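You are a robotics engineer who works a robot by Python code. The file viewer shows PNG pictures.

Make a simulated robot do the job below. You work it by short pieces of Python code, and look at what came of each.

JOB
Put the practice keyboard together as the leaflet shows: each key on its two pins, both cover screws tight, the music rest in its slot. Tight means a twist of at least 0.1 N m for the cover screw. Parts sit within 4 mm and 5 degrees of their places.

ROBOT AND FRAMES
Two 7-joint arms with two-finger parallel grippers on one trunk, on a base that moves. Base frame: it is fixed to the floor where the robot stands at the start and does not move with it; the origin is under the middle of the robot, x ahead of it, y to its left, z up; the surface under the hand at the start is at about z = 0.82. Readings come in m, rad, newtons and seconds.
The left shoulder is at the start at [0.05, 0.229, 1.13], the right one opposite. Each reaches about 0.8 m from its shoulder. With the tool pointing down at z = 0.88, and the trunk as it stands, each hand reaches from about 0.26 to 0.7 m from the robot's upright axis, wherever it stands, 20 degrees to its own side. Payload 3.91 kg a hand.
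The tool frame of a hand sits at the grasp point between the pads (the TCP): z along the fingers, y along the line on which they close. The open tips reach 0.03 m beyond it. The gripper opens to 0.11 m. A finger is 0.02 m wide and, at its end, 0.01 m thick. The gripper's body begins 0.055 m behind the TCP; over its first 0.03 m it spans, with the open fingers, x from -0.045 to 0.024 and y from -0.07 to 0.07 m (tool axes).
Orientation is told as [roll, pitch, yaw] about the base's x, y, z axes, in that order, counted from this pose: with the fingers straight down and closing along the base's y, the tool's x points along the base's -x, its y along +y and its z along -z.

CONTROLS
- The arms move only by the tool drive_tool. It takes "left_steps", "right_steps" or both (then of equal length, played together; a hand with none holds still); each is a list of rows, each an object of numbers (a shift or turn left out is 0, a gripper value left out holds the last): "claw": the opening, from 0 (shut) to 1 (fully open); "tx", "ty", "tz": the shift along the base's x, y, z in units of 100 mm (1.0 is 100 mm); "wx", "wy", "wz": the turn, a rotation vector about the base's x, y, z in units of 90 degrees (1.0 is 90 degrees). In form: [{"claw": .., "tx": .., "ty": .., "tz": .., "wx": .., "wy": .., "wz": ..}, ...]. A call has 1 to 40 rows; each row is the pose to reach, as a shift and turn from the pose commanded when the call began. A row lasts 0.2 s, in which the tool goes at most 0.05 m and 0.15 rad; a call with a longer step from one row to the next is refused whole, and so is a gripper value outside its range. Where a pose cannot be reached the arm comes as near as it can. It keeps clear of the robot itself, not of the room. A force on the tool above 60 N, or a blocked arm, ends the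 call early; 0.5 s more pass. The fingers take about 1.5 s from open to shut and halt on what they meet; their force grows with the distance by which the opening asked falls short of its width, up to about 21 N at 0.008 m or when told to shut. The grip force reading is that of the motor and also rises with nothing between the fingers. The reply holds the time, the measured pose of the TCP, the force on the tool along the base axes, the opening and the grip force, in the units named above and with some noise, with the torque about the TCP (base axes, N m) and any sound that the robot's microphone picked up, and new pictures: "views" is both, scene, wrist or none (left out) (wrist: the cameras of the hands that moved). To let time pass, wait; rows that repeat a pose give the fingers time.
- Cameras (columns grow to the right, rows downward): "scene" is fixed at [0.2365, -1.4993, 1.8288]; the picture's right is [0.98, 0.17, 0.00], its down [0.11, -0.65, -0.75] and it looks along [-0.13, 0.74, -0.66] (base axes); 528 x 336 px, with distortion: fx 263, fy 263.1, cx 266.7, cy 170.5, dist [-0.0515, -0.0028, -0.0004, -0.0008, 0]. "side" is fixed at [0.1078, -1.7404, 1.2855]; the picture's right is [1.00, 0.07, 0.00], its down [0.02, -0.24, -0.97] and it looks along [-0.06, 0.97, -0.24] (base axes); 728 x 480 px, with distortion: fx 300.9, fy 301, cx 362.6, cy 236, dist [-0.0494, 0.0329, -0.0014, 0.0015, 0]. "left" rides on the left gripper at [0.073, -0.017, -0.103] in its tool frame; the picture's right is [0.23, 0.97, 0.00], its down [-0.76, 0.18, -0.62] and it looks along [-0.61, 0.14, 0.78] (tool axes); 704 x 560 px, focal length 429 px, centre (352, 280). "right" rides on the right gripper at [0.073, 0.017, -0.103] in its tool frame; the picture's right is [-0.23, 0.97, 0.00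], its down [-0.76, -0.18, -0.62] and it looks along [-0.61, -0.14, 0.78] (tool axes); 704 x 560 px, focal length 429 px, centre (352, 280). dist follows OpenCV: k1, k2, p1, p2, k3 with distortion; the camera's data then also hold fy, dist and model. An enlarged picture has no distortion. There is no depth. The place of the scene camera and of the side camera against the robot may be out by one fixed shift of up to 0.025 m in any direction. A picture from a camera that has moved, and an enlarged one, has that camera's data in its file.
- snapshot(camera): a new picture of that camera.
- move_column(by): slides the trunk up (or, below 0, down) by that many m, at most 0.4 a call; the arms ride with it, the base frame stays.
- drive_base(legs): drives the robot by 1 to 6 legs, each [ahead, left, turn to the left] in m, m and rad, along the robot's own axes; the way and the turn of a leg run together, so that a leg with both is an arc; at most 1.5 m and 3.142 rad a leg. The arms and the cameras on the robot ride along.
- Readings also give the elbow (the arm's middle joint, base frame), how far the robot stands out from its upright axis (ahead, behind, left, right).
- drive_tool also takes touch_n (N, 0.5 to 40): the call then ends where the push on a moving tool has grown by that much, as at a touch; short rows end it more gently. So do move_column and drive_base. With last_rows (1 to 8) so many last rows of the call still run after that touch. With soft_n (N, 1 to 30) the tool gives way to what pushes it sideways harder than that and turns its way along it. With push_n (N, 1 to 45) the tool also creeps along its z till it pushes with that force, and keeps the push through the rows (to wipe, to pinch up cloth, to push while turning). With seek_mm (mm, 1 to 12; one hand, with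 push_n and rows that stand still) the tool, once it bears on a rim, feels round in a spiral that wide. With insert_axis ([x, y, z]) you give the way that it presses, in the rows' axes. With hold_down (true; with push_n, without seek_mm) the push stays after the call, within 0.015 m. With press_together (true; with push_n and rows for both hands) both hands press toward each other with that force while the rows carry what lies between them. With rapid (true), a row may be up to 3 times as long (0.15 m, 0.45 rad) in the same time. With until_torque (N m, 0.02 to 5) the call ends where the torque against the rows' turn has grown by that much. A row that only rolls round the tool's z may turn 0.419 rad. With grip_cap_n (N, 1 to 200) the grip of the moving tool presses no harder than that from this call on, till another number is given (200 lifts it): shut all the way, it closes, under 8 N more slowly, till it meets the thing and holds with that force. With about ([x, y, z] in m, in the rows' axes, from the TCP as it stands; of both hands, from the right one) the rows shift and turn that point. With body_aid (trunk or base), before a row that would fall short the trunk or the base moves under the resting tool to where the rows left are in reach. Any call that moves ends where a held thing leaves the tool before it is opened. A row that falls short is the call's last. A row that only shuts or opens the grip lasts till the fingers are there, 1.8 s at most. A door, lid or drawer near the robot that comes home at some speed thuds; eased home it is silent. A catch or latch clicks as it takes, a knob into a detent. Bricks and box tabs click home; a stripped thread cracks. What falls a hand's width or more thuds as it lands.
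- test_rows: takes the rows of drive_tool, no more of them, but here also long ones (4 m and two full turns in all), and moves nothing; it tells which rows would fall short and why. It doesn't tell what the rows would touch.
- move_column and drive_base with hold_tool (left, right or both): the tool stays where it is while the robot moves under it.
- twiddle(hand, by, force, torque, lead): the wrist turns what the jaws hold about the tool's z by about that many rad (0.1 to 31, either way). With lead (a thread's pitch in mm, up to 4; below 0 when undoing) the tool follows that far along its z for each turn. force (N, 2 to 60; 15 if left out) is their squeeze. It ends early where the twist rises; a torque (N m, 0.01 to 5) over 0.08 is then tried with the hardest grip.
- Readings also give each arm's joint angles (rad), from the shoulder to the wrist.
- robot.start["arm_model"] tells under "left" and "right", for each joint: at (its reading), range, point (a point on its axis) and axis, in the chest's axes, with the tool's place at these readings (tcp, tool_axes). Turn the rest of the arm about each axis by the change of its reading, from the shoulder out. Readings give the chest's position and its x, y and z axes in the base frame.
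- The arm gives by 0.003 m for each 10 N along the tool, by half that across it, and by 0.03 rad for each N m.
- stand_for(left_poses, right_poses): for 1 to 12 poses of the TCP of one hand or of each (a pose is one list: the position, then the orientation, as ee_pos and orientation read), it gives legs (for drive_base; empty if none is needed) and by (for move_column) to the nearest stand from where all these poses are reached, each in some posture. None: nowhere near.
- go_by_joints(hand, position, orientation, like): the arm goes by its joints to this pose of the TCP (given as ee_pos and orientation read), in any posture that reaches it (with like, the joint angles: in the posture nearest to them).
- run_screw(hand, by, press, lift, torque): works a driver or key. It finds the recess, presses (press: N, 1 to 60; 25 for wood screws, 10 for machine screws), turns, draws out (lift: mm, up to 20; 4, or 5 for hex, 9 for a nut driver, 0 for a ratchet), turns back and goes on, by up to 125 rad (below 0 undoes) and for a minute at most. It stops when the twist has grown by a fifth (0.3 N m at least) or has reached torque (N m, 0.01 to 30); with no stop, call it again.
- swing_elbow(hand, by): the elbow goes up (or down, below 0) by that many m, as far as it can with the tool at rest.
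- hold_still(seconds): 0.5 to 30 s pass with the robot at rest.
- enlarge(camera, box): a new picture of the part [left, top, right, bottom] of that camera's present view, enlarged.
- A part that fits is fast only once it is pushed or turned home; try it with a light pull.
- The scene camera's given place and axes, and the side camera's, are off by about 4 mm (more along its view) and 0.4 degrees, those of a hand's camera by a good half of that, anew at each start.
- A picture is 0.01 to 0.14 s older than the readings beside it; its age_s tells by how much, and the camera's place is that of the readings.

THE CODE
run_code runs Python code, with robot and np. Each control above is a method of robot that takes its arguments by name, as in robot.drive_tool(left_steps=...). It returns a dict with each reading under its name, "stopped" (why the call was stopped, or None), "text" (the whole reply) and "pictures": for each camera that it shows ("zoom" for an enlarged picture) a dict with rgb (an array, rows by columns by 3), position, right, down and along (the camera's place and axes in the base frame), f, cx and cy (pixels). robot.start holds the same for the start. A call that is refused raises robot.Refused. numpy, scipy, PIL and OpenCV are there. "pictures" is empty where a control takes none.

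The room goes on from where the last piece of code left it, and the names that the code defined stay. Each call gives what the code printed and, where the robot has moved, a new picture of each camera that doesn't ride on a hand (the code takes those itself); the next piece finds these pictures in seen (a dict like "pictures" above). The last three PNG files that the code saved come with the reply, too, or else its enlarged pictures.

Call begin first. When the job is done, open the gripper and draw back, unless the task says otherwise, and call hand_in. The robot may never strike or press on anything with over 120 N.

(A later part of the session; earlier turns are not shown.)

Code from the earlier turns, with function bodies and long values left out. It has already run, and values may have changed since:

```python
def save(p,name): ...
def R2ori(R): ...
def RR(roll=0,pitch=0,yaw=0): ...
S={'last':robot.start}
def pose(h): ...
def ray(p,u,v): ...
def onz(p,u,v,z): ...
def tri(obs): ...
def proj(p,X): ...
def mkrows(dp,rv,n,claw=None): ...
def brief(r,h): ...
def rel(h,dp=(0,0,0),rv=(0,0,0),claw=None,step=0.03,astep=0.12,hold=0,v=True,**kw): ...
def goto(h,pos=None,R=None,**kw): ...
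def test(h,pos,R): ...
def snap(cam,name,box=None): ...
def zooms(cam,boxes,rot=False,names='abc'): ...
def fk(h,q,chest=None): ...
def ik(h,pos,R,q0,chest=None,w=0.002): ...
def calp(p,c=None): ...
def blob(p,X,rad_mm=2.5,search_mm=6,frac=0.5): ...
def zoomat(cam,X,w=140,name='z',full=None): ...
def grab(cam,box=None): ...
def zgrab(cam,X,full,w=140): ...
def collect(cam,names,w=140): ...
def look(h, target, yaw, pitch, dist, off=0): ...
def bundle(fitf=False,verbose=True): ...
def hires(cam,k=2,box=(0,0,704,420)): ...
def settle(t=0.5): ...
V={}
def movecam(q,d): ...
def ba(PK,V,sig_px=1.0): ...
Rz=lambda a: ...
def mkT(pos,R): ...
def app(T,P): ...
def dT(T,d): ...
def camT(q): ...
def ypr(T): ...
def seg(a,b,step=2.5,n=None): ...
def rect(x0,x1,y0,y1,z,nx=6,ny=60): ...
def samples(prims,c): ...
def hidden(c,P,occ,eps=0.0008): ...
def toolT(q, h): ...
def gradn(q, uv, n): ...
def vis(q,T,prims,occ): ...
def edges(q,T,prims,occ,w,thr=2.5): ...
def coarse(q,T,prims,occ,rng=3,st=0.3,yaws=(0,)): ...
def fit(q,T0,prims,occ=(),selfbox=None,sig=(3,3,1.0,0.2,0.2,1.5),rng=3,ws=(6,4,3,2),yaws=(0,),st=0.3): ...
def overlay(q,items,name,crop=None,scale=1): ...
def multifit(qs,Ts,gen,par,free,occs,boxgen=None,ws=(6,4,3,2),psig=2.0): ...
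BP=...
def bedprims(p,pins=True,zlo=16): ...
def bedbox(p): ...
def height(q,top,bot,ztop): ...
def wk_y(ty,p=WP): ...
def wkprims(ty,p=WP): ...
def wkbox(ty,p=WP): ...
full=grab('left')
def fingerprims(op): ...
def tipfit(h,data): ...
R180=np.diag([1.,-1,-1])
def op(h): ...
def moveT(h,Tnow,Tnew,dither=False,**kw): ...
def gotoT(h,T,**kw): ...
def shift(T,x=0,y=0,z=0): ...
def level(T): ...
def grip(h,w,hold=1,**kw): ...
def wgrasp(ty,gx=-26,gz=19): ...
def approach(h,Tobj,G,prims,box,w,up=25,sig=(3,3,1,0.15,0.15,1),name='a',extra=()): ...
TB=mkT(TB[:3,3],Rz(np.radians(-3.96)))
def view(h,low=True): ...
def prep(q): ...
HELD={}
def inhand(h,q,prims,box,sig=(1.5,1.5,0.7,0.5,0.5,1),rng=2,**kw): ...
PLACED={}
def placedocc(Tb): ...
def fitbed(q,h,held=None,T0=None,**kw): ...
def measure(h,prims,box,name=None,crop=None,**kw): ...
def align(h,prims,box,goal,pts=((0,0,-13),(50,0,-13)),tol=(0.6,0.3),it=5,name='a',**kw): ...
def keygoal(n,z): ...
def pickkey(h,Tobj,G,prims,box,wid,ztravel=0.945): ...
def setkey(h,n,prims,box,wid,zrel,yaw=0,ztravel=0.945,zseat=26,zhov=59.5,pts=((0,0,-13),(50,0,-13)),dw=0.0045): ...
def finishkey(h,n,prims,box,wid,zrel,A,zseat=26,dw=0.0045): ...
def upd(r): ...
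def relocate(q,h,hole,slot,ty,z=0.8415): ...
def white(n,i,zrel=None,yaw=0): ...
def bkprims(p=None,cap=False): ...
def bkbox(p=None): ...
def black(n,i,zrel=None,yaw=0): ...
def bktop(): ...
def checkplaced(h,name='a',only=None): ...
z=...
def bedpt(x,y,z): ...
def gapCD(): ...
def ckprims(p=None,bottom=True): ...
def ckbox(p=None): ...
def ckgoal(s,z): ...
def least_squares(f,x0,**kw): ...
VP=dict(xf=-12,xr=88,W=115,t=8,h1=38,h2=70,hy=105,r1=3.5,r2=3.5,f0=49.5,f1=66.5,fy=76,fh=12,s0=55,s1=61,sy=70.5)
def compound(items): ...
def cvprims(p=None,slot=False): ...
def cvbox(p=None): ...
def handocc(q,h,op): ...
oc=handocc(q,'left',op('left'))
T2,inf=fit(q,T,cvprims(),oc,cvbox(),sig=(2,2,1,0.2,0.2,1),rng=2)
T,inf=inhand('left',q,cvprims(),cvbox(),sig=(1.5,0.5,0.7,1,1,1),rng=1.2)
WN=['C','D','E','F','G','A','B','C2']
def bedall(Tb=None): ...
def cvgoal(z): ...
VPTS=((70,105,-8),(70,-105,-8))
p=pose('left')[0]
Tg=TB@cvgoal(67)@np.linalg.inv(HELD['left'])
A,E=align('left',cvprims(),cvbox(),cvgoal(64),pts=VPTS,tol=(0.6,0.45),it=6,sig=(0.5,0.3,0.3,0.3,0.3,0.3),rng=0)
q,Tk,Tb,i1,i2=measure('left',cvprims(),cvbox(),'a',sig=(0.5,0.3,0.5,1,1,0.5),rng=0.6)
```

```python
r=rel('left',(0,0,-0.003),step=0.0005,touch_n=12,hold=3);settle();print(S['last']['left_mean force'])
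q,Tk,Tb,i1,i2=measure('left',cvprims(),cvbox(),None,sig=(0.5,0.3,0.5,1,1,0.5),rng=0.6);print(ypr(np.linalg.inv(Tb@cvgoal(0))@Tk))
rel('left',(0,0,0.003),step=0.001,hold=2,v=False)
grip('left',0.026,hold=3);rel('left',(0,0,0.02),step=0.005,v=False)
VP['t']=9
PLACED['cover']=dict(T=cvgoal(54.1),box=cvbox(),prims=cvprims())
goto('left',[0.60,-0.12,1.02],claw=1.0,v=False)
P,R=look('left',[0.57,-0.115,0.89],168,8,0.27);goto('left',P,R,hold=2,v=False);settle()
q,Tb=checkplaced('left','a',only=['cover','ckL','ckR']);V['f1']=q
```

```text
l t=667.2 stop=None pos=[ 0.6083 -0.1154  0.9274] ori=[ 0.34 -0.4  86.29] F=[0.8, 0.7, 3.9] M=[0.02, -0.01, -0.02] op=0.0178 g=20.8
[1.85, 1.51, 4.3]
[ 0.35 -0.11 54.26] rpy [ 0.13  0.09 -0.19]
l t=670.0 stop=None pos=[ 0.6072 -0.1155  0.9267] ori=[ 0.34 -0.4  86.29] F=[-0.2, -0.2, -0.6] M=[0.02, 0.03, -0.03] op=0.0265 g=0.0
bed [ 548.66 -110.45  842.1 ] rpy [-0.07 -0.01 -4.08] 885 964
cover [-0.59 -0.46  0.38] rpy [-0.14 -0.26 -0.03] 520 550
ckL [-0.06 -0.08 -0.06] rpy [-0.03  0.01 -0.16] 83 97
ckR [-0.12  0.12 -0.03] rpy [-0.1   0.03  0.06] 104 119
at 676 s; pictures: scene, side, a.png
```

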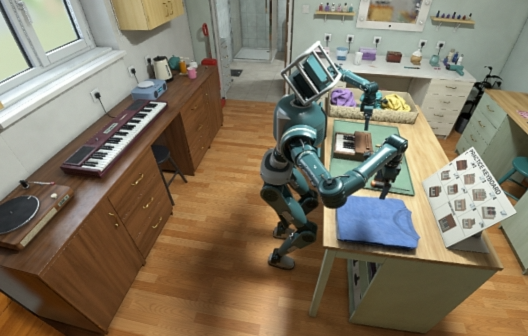

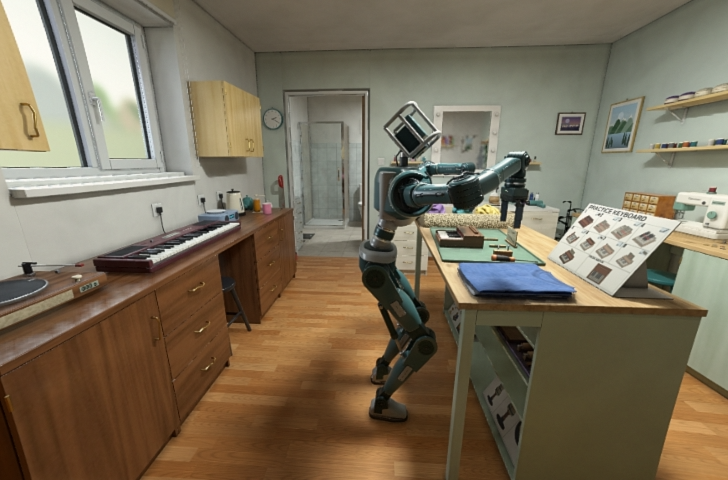

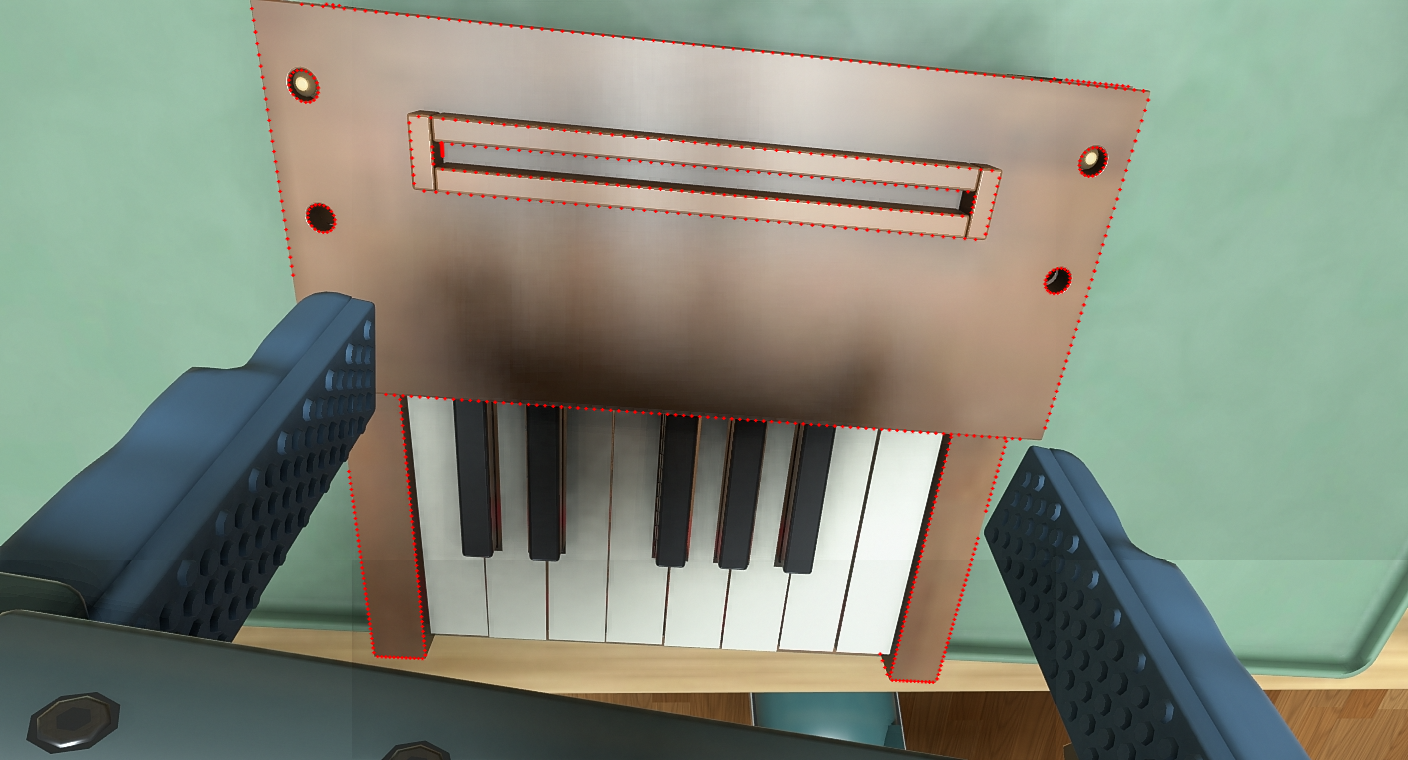

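```python
goto('right',[0.50,-0.72,1.10],v=False)
for nm,(tg,yaw,pitch,dist) in dict(t1=([0.69,-0.40,0.86],168,0,0.24),t2=([0.69,-0.39,0.87],80,-25,0.24)).items():
    P,R=look('left',tg,yaw,pitch,dist)
    t=test('left',P,R);print(P,t[:250]);assert t.startswith('every')
    goto('left',P+[0,0,0.02],R,v=False);goto('left',P,R,hold=2);settle()
    V[nm]=view('left'); save(V[nm],nm+'.png')
full=grab('left');z=zgrab('left',np.array([0.669,-0.38,0.875]),full,176);V['t2z']=calp(z);save(z,'a.png')
```

```text
[ 0.7052 -0.4004  0.9794] every row is in reach
l t=680.3 stop=None pos=[ 0.7082 -0.4017  0.9807] ori=[  0.11   0.23 168.28] F=[0.8, -0.8, 0.0] M=[-0.02, -0.04, -0.01] op=0.1094 g=0.0
[ 0.6816 -0.4535  0.9719] left hand would fall short: row 10, 11, 12 (row 10: joint 2 at its end (1 is at the shoulder); short by 0.004 m and 0.087 rad; no clear posture reaches the last pose from here; it does with the base 0.1 m ahead and 0.0 to the left; it does with the t
Traceback (most recent call last):
  File "code71", line 5, in <module>
    t=test('left',P,R);print(P,t[:250]);assert t.startswith('every')
                                               ~~~~~~~~~~~~^^^^^^^^^
AssertionError
at 681 s; pictures: scene, side, t1.png
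```

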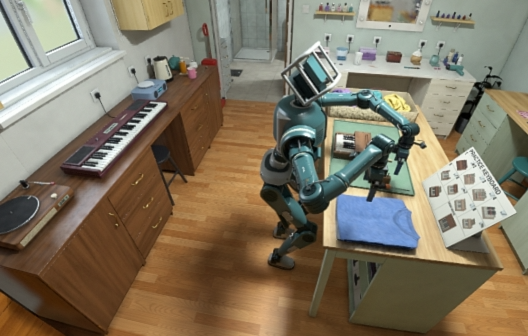

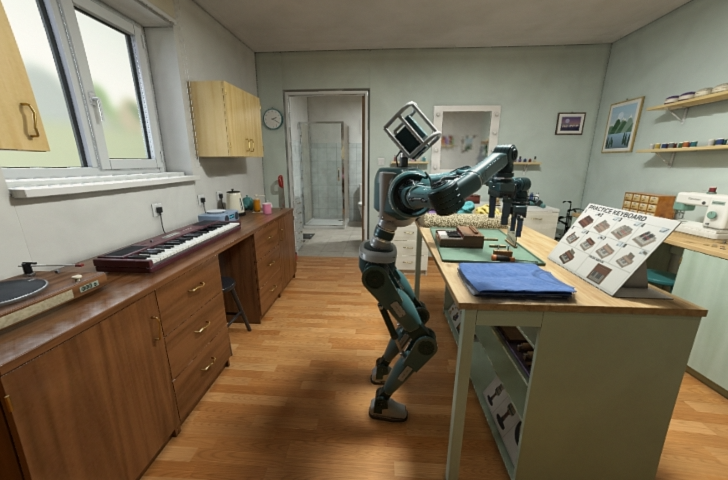

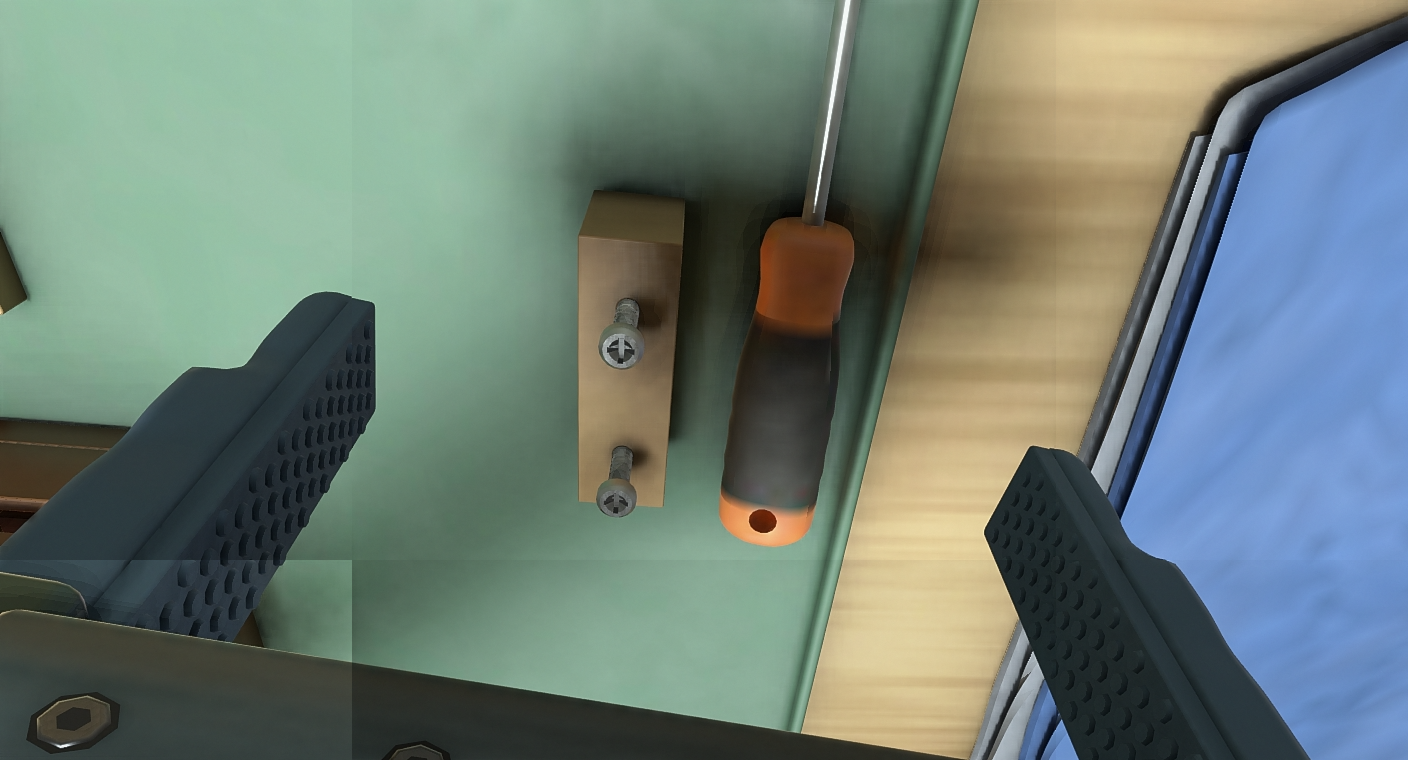

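```python
P,R=look('left',[0.68,-0.39,0.865],255,-22,0.22)
t=test('left',P,R);print(P,t[:250]);assert t.startswith('every')
goto('left',[0.70,-0.35,1.0],RR(0,0,215),v=False);goto('left',P,R,hold=2);settle();print(S['last']['left_joint angles'])
V['t2']=view('left'); save(V['t2'],'t2.png')
full=grab('left');z=zgrab('left',np.array([0.669,-0.38,0.875]),full,220);V['t2z']=calp(z);save(z,'a.png')
```

```text
[ 0.6905 -0.3464  0.9557] every row is in reach
l t=684.8 stop=None pos=[ 0.6909 -0.3445  0.9549] ori=[  -0.11  -21.83 -105.08] F=[0.1, -1.1, 0.5] M=[0.0, -0.03, -0.04] op=0.1094 g=0.0
[1.716, 0.319, -1.834, 1.288, -1.054, 1.18, 2.149]
at 685 s; pictures: scene, side, t2.png, a.png
```

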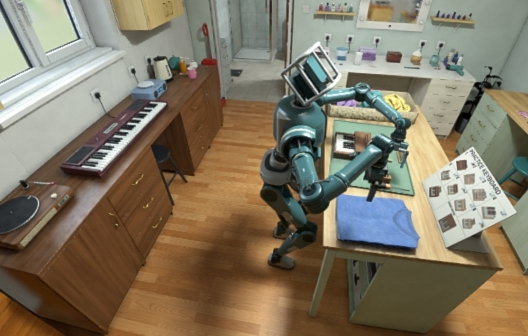

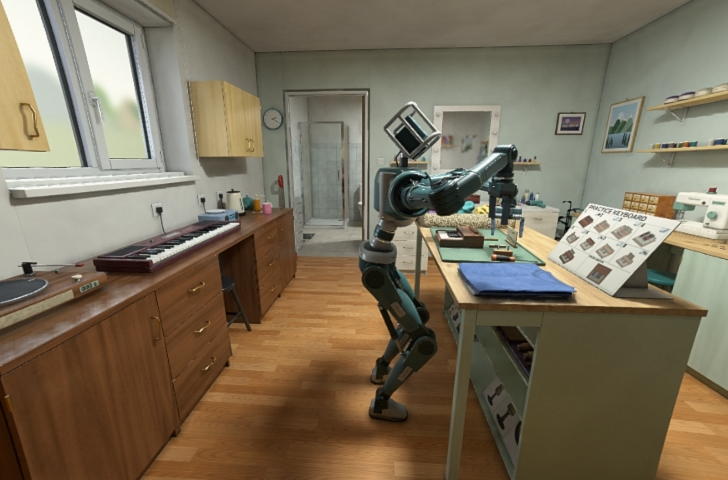

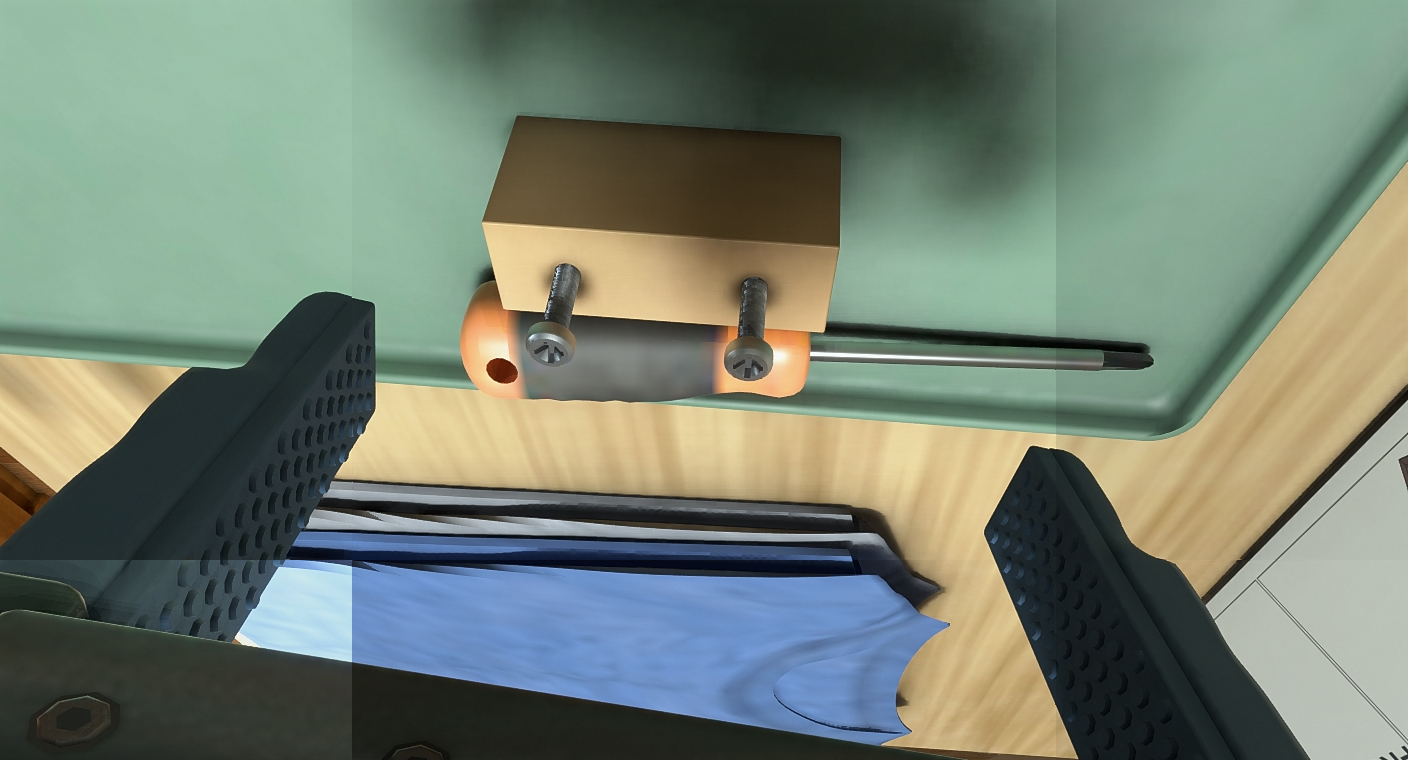

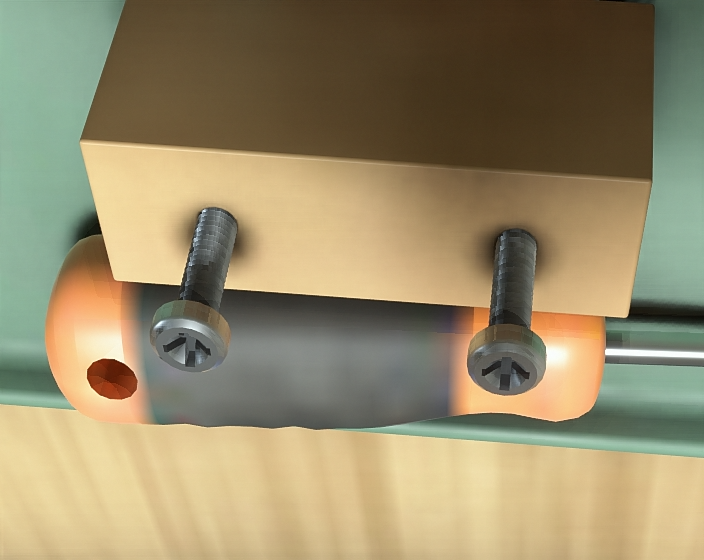

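```python
PK3={'t1':dict(RL=(579,236),RR=(682,245),FR=(663,506),FL=(579,501),RLb=(594,191),s1=(621,351),s0=(616,502),b1=(627,309),b0=(623,456),dh=(762,520),ds=(814,220)),
't2':dict(RL=(838,246),RR=(826,331),FR=(503,309),FL=(483,222),RLb=(840,137),s1=(748,366),s0=(549,349),b1=(754,287),b0=(567,273),dh=(502,371),ds=(808,350))}
P3,Q3,dd=ba(PK3,V);print(dd*1000)
for n in P3: print(n,P3[n])
q=Q3['t2'];q1_=Q3['t1']
def width(q,X,a,b):
    d=(X-q['position'])@q['along'];return np.linalg.norm(np.array(a)-np.array(b))*d/q['f']*1000
print('head',width(q,P3['s1'],(724,358),(773,360)),'shank',width(q,P3['b1'],(740,290),(767,292)),'handle',width(q1_,np.array([0.65,-0.42,0.843]),(725,450),(828,460)),width(q1_,np.array([0.70,-0.42,0.842]),(760,260),(854,266)),'rod',width(q1_,P3['ds'],(803,215),(825,218)))
for z in (0.830,0.833,0.836): print(onz(q,1153,361,z))
print(onz(q,461,335,0.845),onz(q1_,764,546,0.848),onz(q1_,848,0,0.836))
```

```text
rms 0.44308727297232037 1.230172186798427
[[ 0.2153 -0.0005 -0.2944 -0.3528 -0.3728 -0.711 ]
 [-0.2153  0.0005  0.2944  0.1308  0.1979  0.5251]]
FL [ 0.6324 -0.3626  0.8681]
FR [ 0.6304 -0.3879  0.868 ]
RL [ 0.7107 -0.3681  0.8679]
RLb [ 0.7109 -0.3681  0.8295]
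RR [ 0.7095 -0.3933  0.8682]
b0 [ 0.6486 -0.3765  0.8682]
b1 [ 0.6925 -0.3793  0.8686]
dh [ 0.6202 -0.4191  0.86  ]
ds [ 0.7069 -0.4293  0.8395]
s0 [ 0.6487 -0.3763  0.8922]
s1 [ 0.6923 -0.3795  0.8929]
head 10.650125724186505 shank 6.258808764208714 handle 32.36927395226426 26.138288510631703 rod 6.104794607943586
[ 0.8106 -0.4407  0.83  ]
[ 0.8089 -0.4376  0.833 ]
[ 0.8072 -0.4345  0.836 ]
[ 0.6042 -0.4204  0.845 ] [ 0.6008 -0.4215  0.848 ] [ 0.7578 -0.4326  0.836 ]
at 685 s; pictures: none, as the robot has not moved
```

```python
SP=dict(L=39.4,W=12.6,H=40,x0=-22,y0=0,x1=22,y1=0,top=24.4,hr=5.3,hh=4.5,sr=3.05)
def screwprims(x,y,z,p=None,ln=18):
    p=p or SP
    return [('cyl',x,y,z-p['hh']-ln,z-p['hh']-ln/2,p['sr']),('cyl',x,y,z-p['hh']-ln/2,z-p['hh']-1,p['sr']),('cyl',x,y,z-p['hh'],z-1.5,p['hr']),('ell',(x,y,z-p['hh']),p['hr'],p['hr'],24)]
def screwbox(x,y,z,p=None):
    p=p or SP;r=p['hr']*0.72;R=p['hr']*0.93;s=p['hr']*0.38
    return [((x-r,y-r,z-p['hh']),(x+r,y+r,z)),((x-R,y-s,z-p['hh']),(x+R,y+s,z-1)),((x-s,y-R,z-p['hh']),(x+s,y+R,z-1))]
HAVE=[0,1]
def blkprims(p=None):
    p=p or SP;pr=rect(-p['L'],p['L'],-p['W'],p['W'],0,40,14)
    for i in HAVE: pr+=screwprims(p['x%d'%i],p['y%d'%i],p['top'],p,19)
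    return pr
def blkbox(p=None):
    p=p or SP;b=[((-p['L'],-p['W'],-p['H']),(p['L'],p['W'],0))]
    for i in HAVE: b+=screwbox(p['x%d'%i],p['y%d'%i],p['top'],p)
    return b
TBL=mkT((P3['FL']+P3['FR']+P3['RL']+P3['RR'])/4,Rz(np.radians(-4)))
qs=[Q3['t1'],Q3['t2']];occs=[handocc(q,'left',0.11) for q in qs];Ts=[]
for q,oc in zip(qs,occs):
    T,inf=fit(q,TBL,blkprims(),oc,blkbox(),sig=(2,2,1,0.15,0.15,1),rng=1.5);Ts.append(T);print(ypr(T),inf)
SP2,Ts=multifit(qs,Ts,blkprims,SP,['L','W','x0','y0','x1','y1','top','hr','sr'],occs,blkbox,ws=(4,3,2))
overlay(qs[1],[(Ts[1],blkprims(SP2),[(Ts[1],blkbox(SP2))],(255,0,0))],'a',crop=(460,200,860,400),scale=3)
SP.update(SP2);TBL=level(Ts[0])
```

```text
[ 671.01 -377.86  868.84] rpy [-0.02 -0.02 -4.13] {'n': 173, 'of': 187, 'med': 0.34, 'sd': array([0.28, 0.07, 0.57, 0.14, 0.14, 0.14])}
[ 670.61 -377.91  868.36] rpy [-0.04 -0.03 -4.  ] {'n': 127, 'of': 200, 'med': 0.75, 'sd': array([0.11, 0.35, 0.36, 0.14, 0.14, 0.28])}
{'L': (39.45, 0.14), 'W': (12.78, 0.06), 'x0': (-21.86, 0.15), 'y0': (0.05, 0.13), 'x1': (21.65, 0.15), 'y1': (0.09, 0.13), 'top': (25.5, 0.24), 'hr': (5.34, 0.07), 'sr': (2.94, 0.07)} med 0.16877948714359892
at 685 s; pictures: a.png
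```

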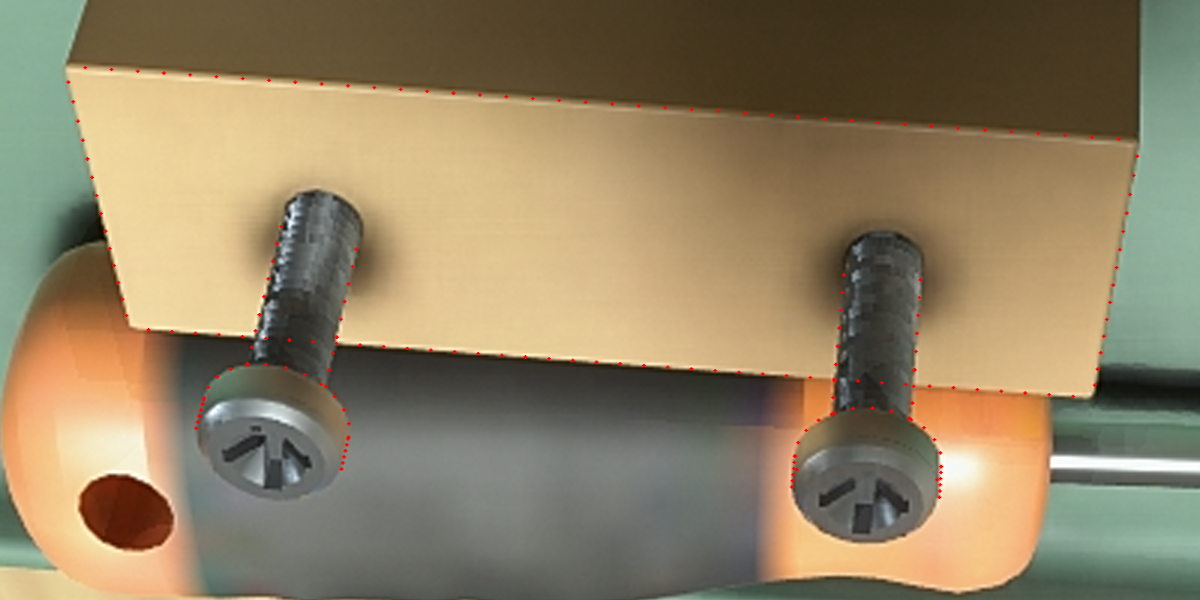

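```python
SP.update(top=25.2,hh=4.2,x0=-21.8,x1=21.7,y0=0,y1=0,hr=5.3,sr=2.97)
def getscrew(i):
    G=mkT(np.array([SP['x%d'%i],0,SP['top']+20.3])/1000,R180);Tg=TBL@G
    goto('left',[Tg[0,3],Tg[1,3],1.0],Tg[:3,:3],claw=0.026/0.11,v=False)
    q,T=approach('left',TBL,G,blkprims(),blkbox(),0.026,name='a',sig=(2,2,1,0.15,0.15,1))
    A=np.linalg.inv(T)@toolT(q,'left');d=(A[:3,3]-G[:3,3])*1000;print(d)
    assert abs(d[0])<1.5 and abs(d[1])<1.0 and abs(d[2])<1.5
    HELD['left']=np.linalg.inv(toolT(q,'left'))@T@mkT([SP['x%d'%i]/1000,0,SP['top']/1000],np.eye(3))
    r=grip('left',0,hold=2);assert abs(r['left_opening']-0.0102)<0.0015
    r=rel('left',(0,0,0.046),step=0.003,touch_n=4,hold=1);assert r['stopped'] is None
    r=rel('left',(0,0,0.04),step=0.01,hold=2);settle();HAVE.remove(i)
    q=view('left');save(q,'b.png');return q
goto('left',[0.70,-0.36,1.01],RR(0,0,215),v=False)
q=getscrew(1)
```

```text
l t=689.9 stop=None pos=[ 0.6941 -0.3778  0.9419] ori=[  0.    -0.06 176.01] F=[-0.6, -0.1, -0.6] M=[-0.01, 0.01, 0.04] op=0.0254 g=0.1
obj [ 671.8  -377.42  868.87] rpy [-0.02  0.02 -4.06] {'n': 168, 'of': 183, 'med': 0.21, 'sd': array([0.2 , 0.06, 0.4 , 0.13, 0.14, 0.12])}
l t=692.1 stop=None pos=[ 0.6931 -0.3828  0.9147] ori=[  0.    -0.06 176.01] F=[0.2, 0.1, -0.3] M=[0.01, 0.01, -0.01] op=0.0254 g=0.0
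obj [ 671.   -378.71  869.03] rpy [-0.05  0.01 -4.13] {'n': 143, 'of': 150, 'med': 0.26, 'sd': array([0.19, 0.07, 0.34, 0.13, 0.14, 0.12])}
tool in obj [20.84 -0.48 45.35] rpy [ 0.02 -0.01  0.09] want [21.7  0.  45.5]
[-0.8592 -0.4751 -0.152 ]
l t=693.8 stop=None pos=[ 0.6931 -0.3827  0.9146] ori=[  0.    -0.06 176.01] F=[0.1, -0.4, 0.3] M=[0.0, 0.0, -0.01] op=0.0101 g=21.0
l t=697.4 stop=None pos=[ 0.6924 -0.3836  0.9614] ori=[  0.     0.06 176.01] F=[-0.7, -0.6, -0.3] M=[0.0, -0.01, 0.03] op=0.0101 g=21.4
l t=698.7 stop=None pos=[ 0.6919 -0.383   1.0005] ori=[  0.    -0.06 176.01] F=[-0.9, -0.3, -0.3] M=[0.0, 0.01, -0.02] op=0.0101 g=21.4
at 699 s; pictures: scene, side, a.png, b.png
```

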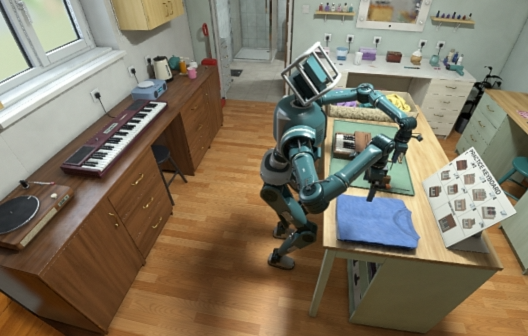

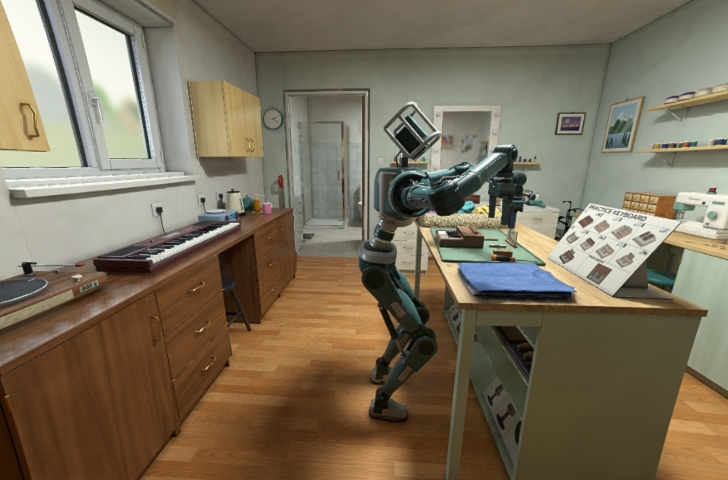

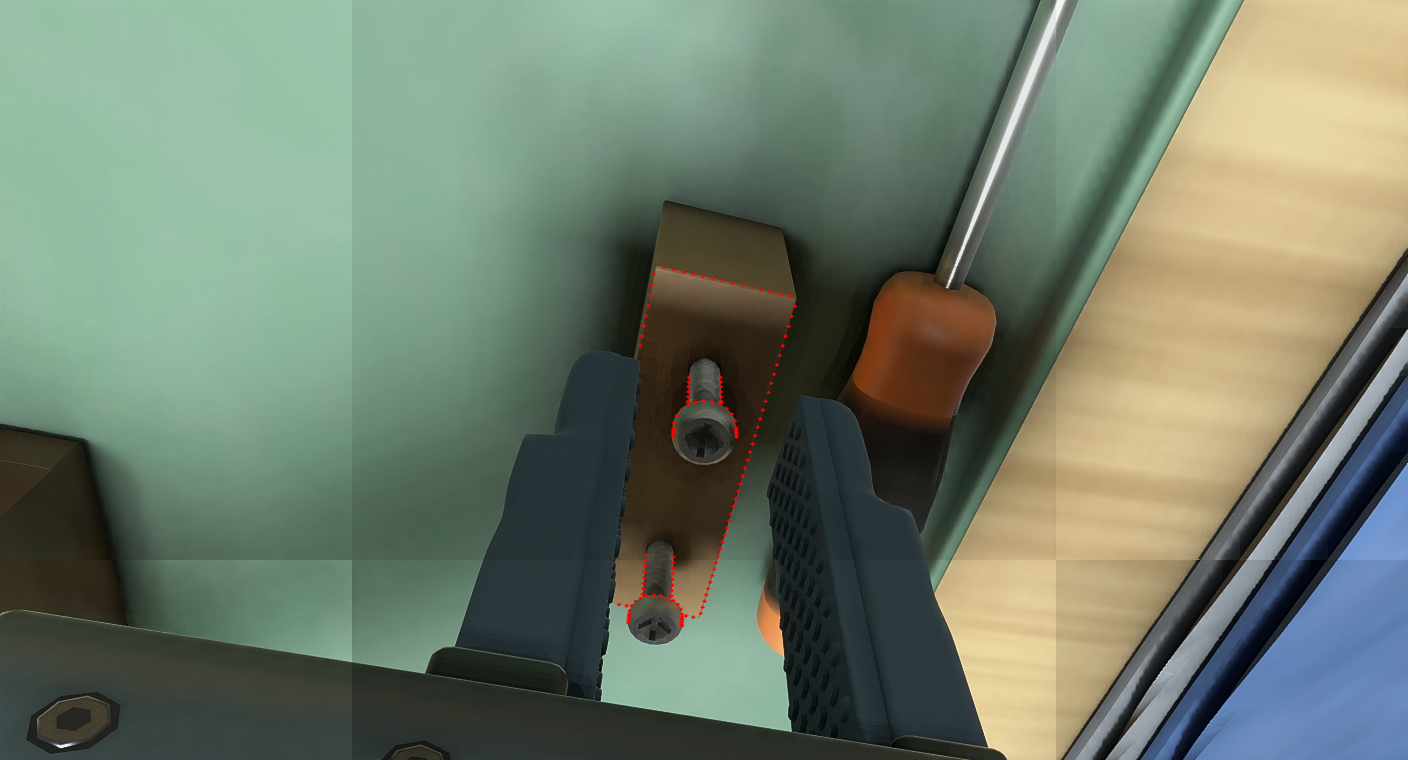

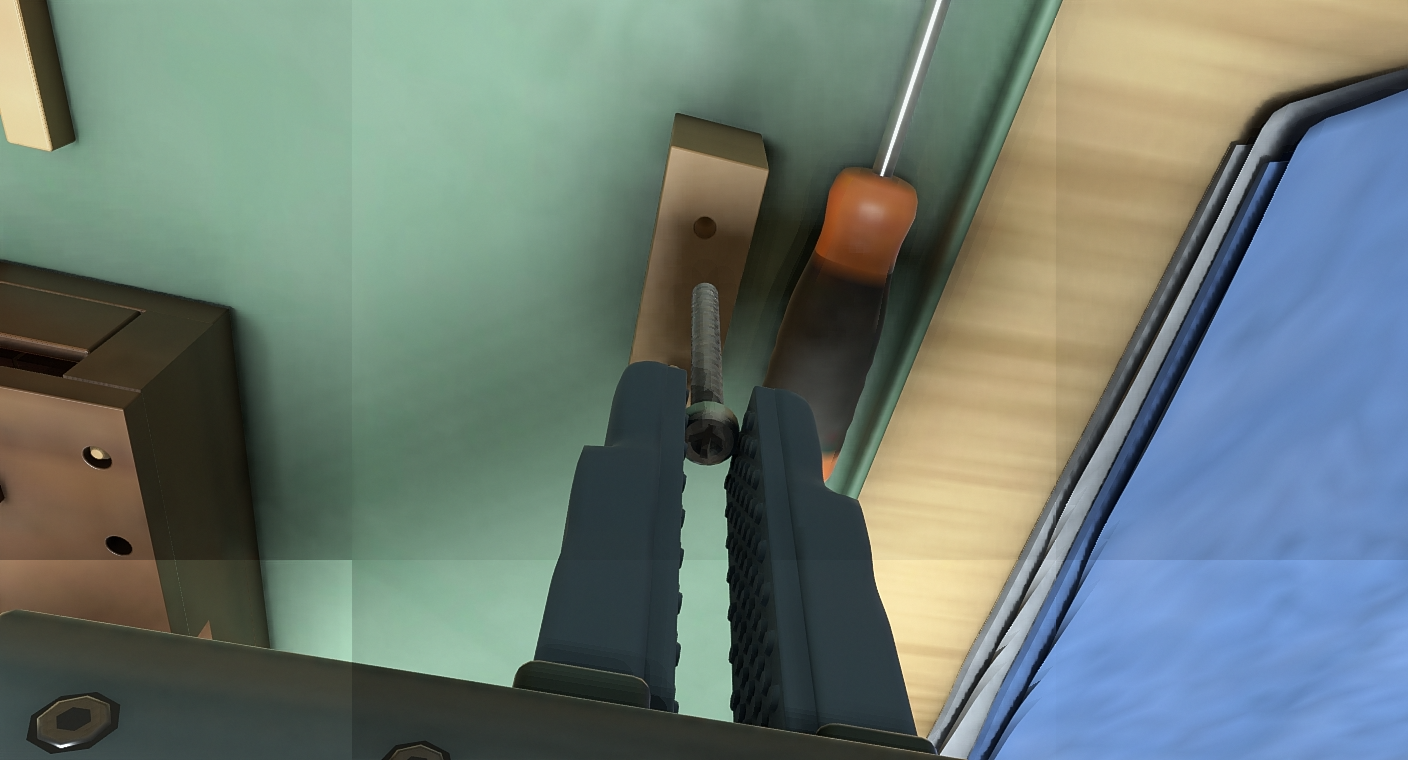

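```python
def heldscrew(L=60):
    z0=-SP['hh']
    return [('cyl',0,0,z0-L+2,z0-L*0.66,2.97),('cyl',0,0,z0-L*0.62,z0-L*0.33,2.97),('cyl',0,0,z0-L*0.3,z0-3,2.97),('ell',(0,0,z0),5.3,5.3,32),('cyl',0,0,z0,-1.5,5.3),('ell',(0,0,z0-L+0.5),2.8,2.8,24)]
def heldbox(L=60): return screwbox(0,0,0)+[((-2.2,-2.2,-SP['hh']-L+0.3),(2.2,2.2,-SP['hh']))]
Tt=toolT(q,'left');T0=Tt@HELD['left']
for L in (55,58,60,62): print(L,proj(q,app(T0,np.array([[2.8,0.6,-SP['hh']-L+0.5]])/1000)))
T,inf=fit(q,T0,heldscrew(),handocc(q,'left',0.0112),heldbox(),sig=(0.7,0.7,0.3,1,1,0.01),rng=0.9);print(inf,ypr(np.linalg.inv(T0)@T))
overlay(q,[(T,heldscrew(),[(T,heldbox())],(255,0,0))],'a',crop=(640,260,780,480),scale=4)
print(S['last']['right_joint angles'])
```

```text
55 [[704.9469 290.2972]]
58 [[704.9416 285.121 ]]
60 [[704.9381 281.7413]]
62 [[704.9347 278.4169]]
{'n': 59, 'of': 64, 'med': 0.3, 'sd': array([0.2 , 0.12, 0.29, 0.19, 0.22, 0.01])} [ 0.01 -0.44 -0.  ] rpy [0.22 0.12 0.  ]
[1.918, 1.405, -1.414, 2.08, -1.257, 1.97, -2.391]
at 699 s; pictures: a.png
```

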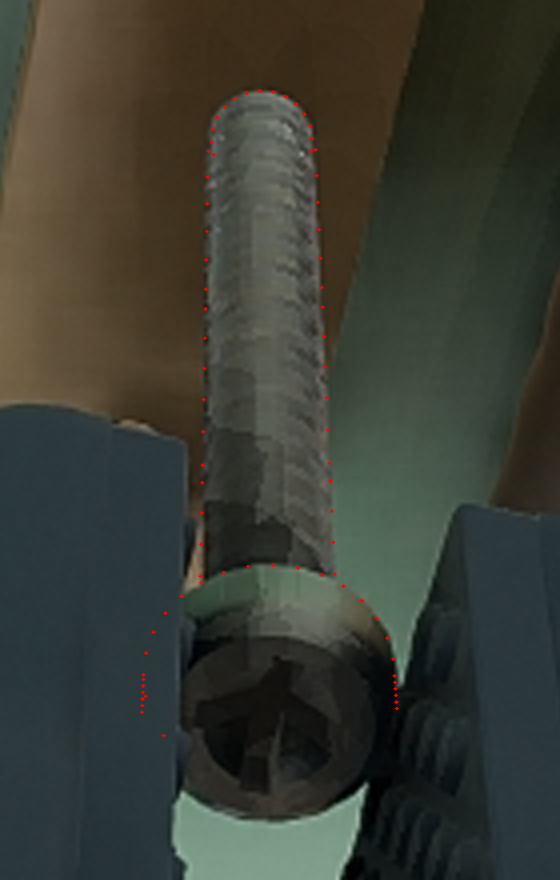

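```python
HELD['left']=np.linalg.inv(Tt)@T
CV=cvgoal(54.2)
def fitbed(q,h,held=None,T0=None,**kw):   # now by the cover (and the cheeks' and keys' edges)
    T0=TB if T0 is None else T0
    oc=handocc(q,h,op(h))+placedocc(T0)+([held] if held else [])
    T,inf=fit(q,T0,bedall(),oc,bedbox(BP),**kw)
    return T,inf,oc
def bedall(Tb=None): return compound([(CV,cvprims())])
PLACED['cover']['T']=CV
def scgoal(s,tipz): return CV@mkT(np.array([38,s*105,tipz+60+SP['hh']])/1000,np.eye(3))
SPTS=((0,0,-64.2),)
def overhole(s):
    Tg=TB@scgoal(s,4.5)@np.linalg.inv(HELD['left'])
    goto('left',[Tg[0,3],Tg[1,3],1.015],Tg[:3,:3],v=False);gotoT('left',Tg,step=0.008,touch_n=2.5,hold=2);settle()
    return align('left',heldscrew(),heldbox(),scgoal(s,3),pts=SPTS,tol=(0.35,0.35),it=8,sig=(0.3,0.3,0.15,0.5,0.5,0.01),rng=0)
goto('left',[0.69,-0.38,1.015],v=False)
A,E=overhole(1)
```

```text
l t=704.6 stop=None pos=[ 0.5935 -0.0098  0.9851] ori=[  0.06   0.23 175.96] F=[-0.5, 0.8, -0.8] M=[0.06, 0.01, 0.0] op=0.0101 g=20.7
0 err [[0.37, 1.61, 1.5]] rot [ 0.3  -0.35 -0.02] fit 61 64 312 373 sd [0.18 0.21 0.22] bed [ 546.7 -111.1  842.7]
1 err [[-0.18, -0.83, -0.75]] rot [ 0.25 -0.35  0.01] fit 59 63 316 371 sd [0.18 0.22 0.22] bed [ 547.8 -110.5  842.8]
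2 err [[-0.24, 0.39, -0.48]] rot [ 0.23 -0.41 -0.  ] fit 62 64 295 371 sd [0.19 0.24 0.23] bed [ 546.4 -111.7  842.2]
3 err [[-0.32, 0.33, -0.22]] rot [ 0.19 -0.45  0.02] fit 61 64 285 371 sd [0.2  0.25 0.24] bed [ 546.5 -111.5  842.3]
at 709 s; pictures: scene, side, a.png
```

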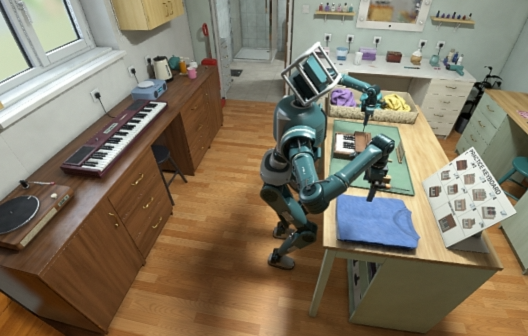

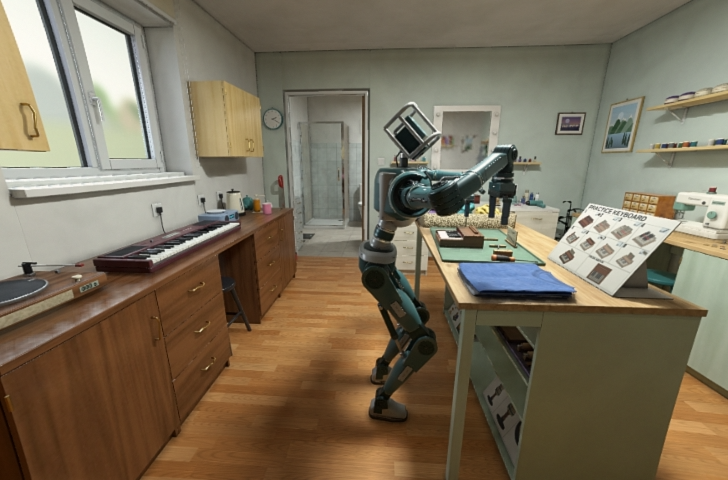

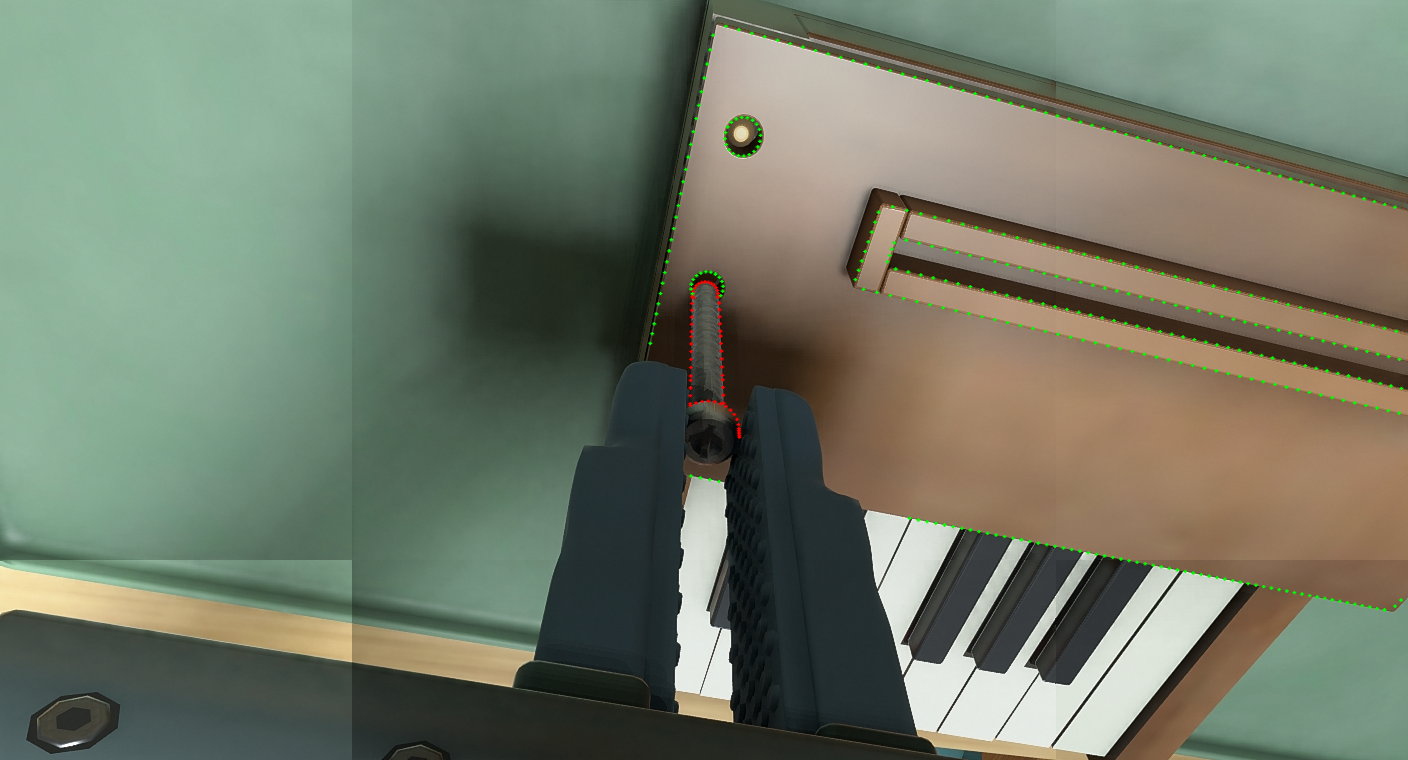

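```python
q,Tk,Tb,i1,i2=measure('left',heldscrew(),heldbox(),None,sig=(0.3,0.3,0.15,0.5,0.5,0.01),rng=0)
z=calp(grab('left',[314,110,394,174]))
below=app(Tk,[0,0,-0.0642]);Xc=app(Tb@CV,[0.038,0.105,0]);below[2]=Xc[2]
overlay(z,[(mkT(below,np.eye(3)),[('ell',(0,0,0),3,3,40)],[],(255,0,0)),(mkT(Xc,np.eye(3)),[('ell',(0,0,0),3.62,3.62,40)],[],(0,255,0))],'a')
```

```text
at 709 s; pictures: a.png
```

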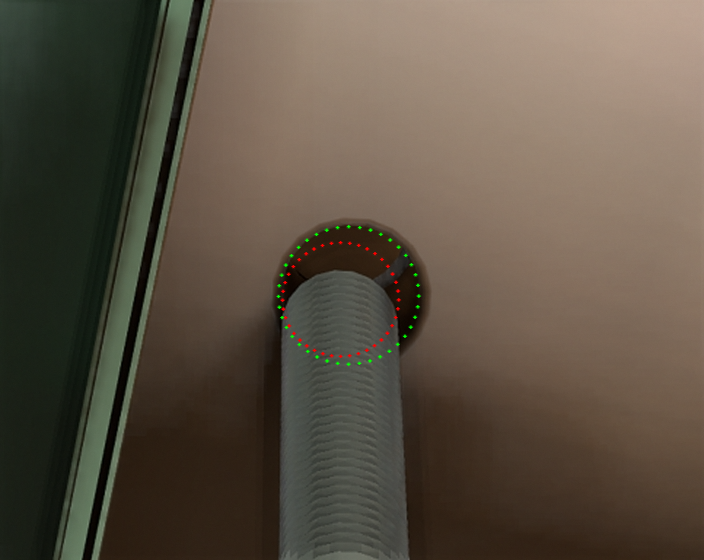

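```python
r=rel('left',np.array([0,-0.0002,-0.018]),step=0.0006,touch_n=2.5,hold=2);settle();print(S['last']['left_mean force'])
def scstate(name='a'):
    q,Tk,Tb,i1,i2=measure('left',heldscrew()[2:5],heldbox(),name,sig=(0.5,0.3,0.5,2,2,0.01),rng=0)
    A=np.linalg.inv(Tb@CV)@Tk;print('head in cover',ypr(A),i1['n'],i1['of']);return A
A=scstate()
```

```text
l t=716.1 stop=None pos=[ 0.5937 -0.0107  0.9653] ori=[  0.06   0.23 175.96] F=[0.2, -0.1, 1.0] M=[0.01, -0.01, 0.0] op=0.0101 g=20.7
[-0.26, 0.13, -0.25]
head in cover [ 37.59 105.37  49.16] rpy [-0.28 -0.39  0.01] 25 26
at 717 s; pictures: scene, side, a.png
```

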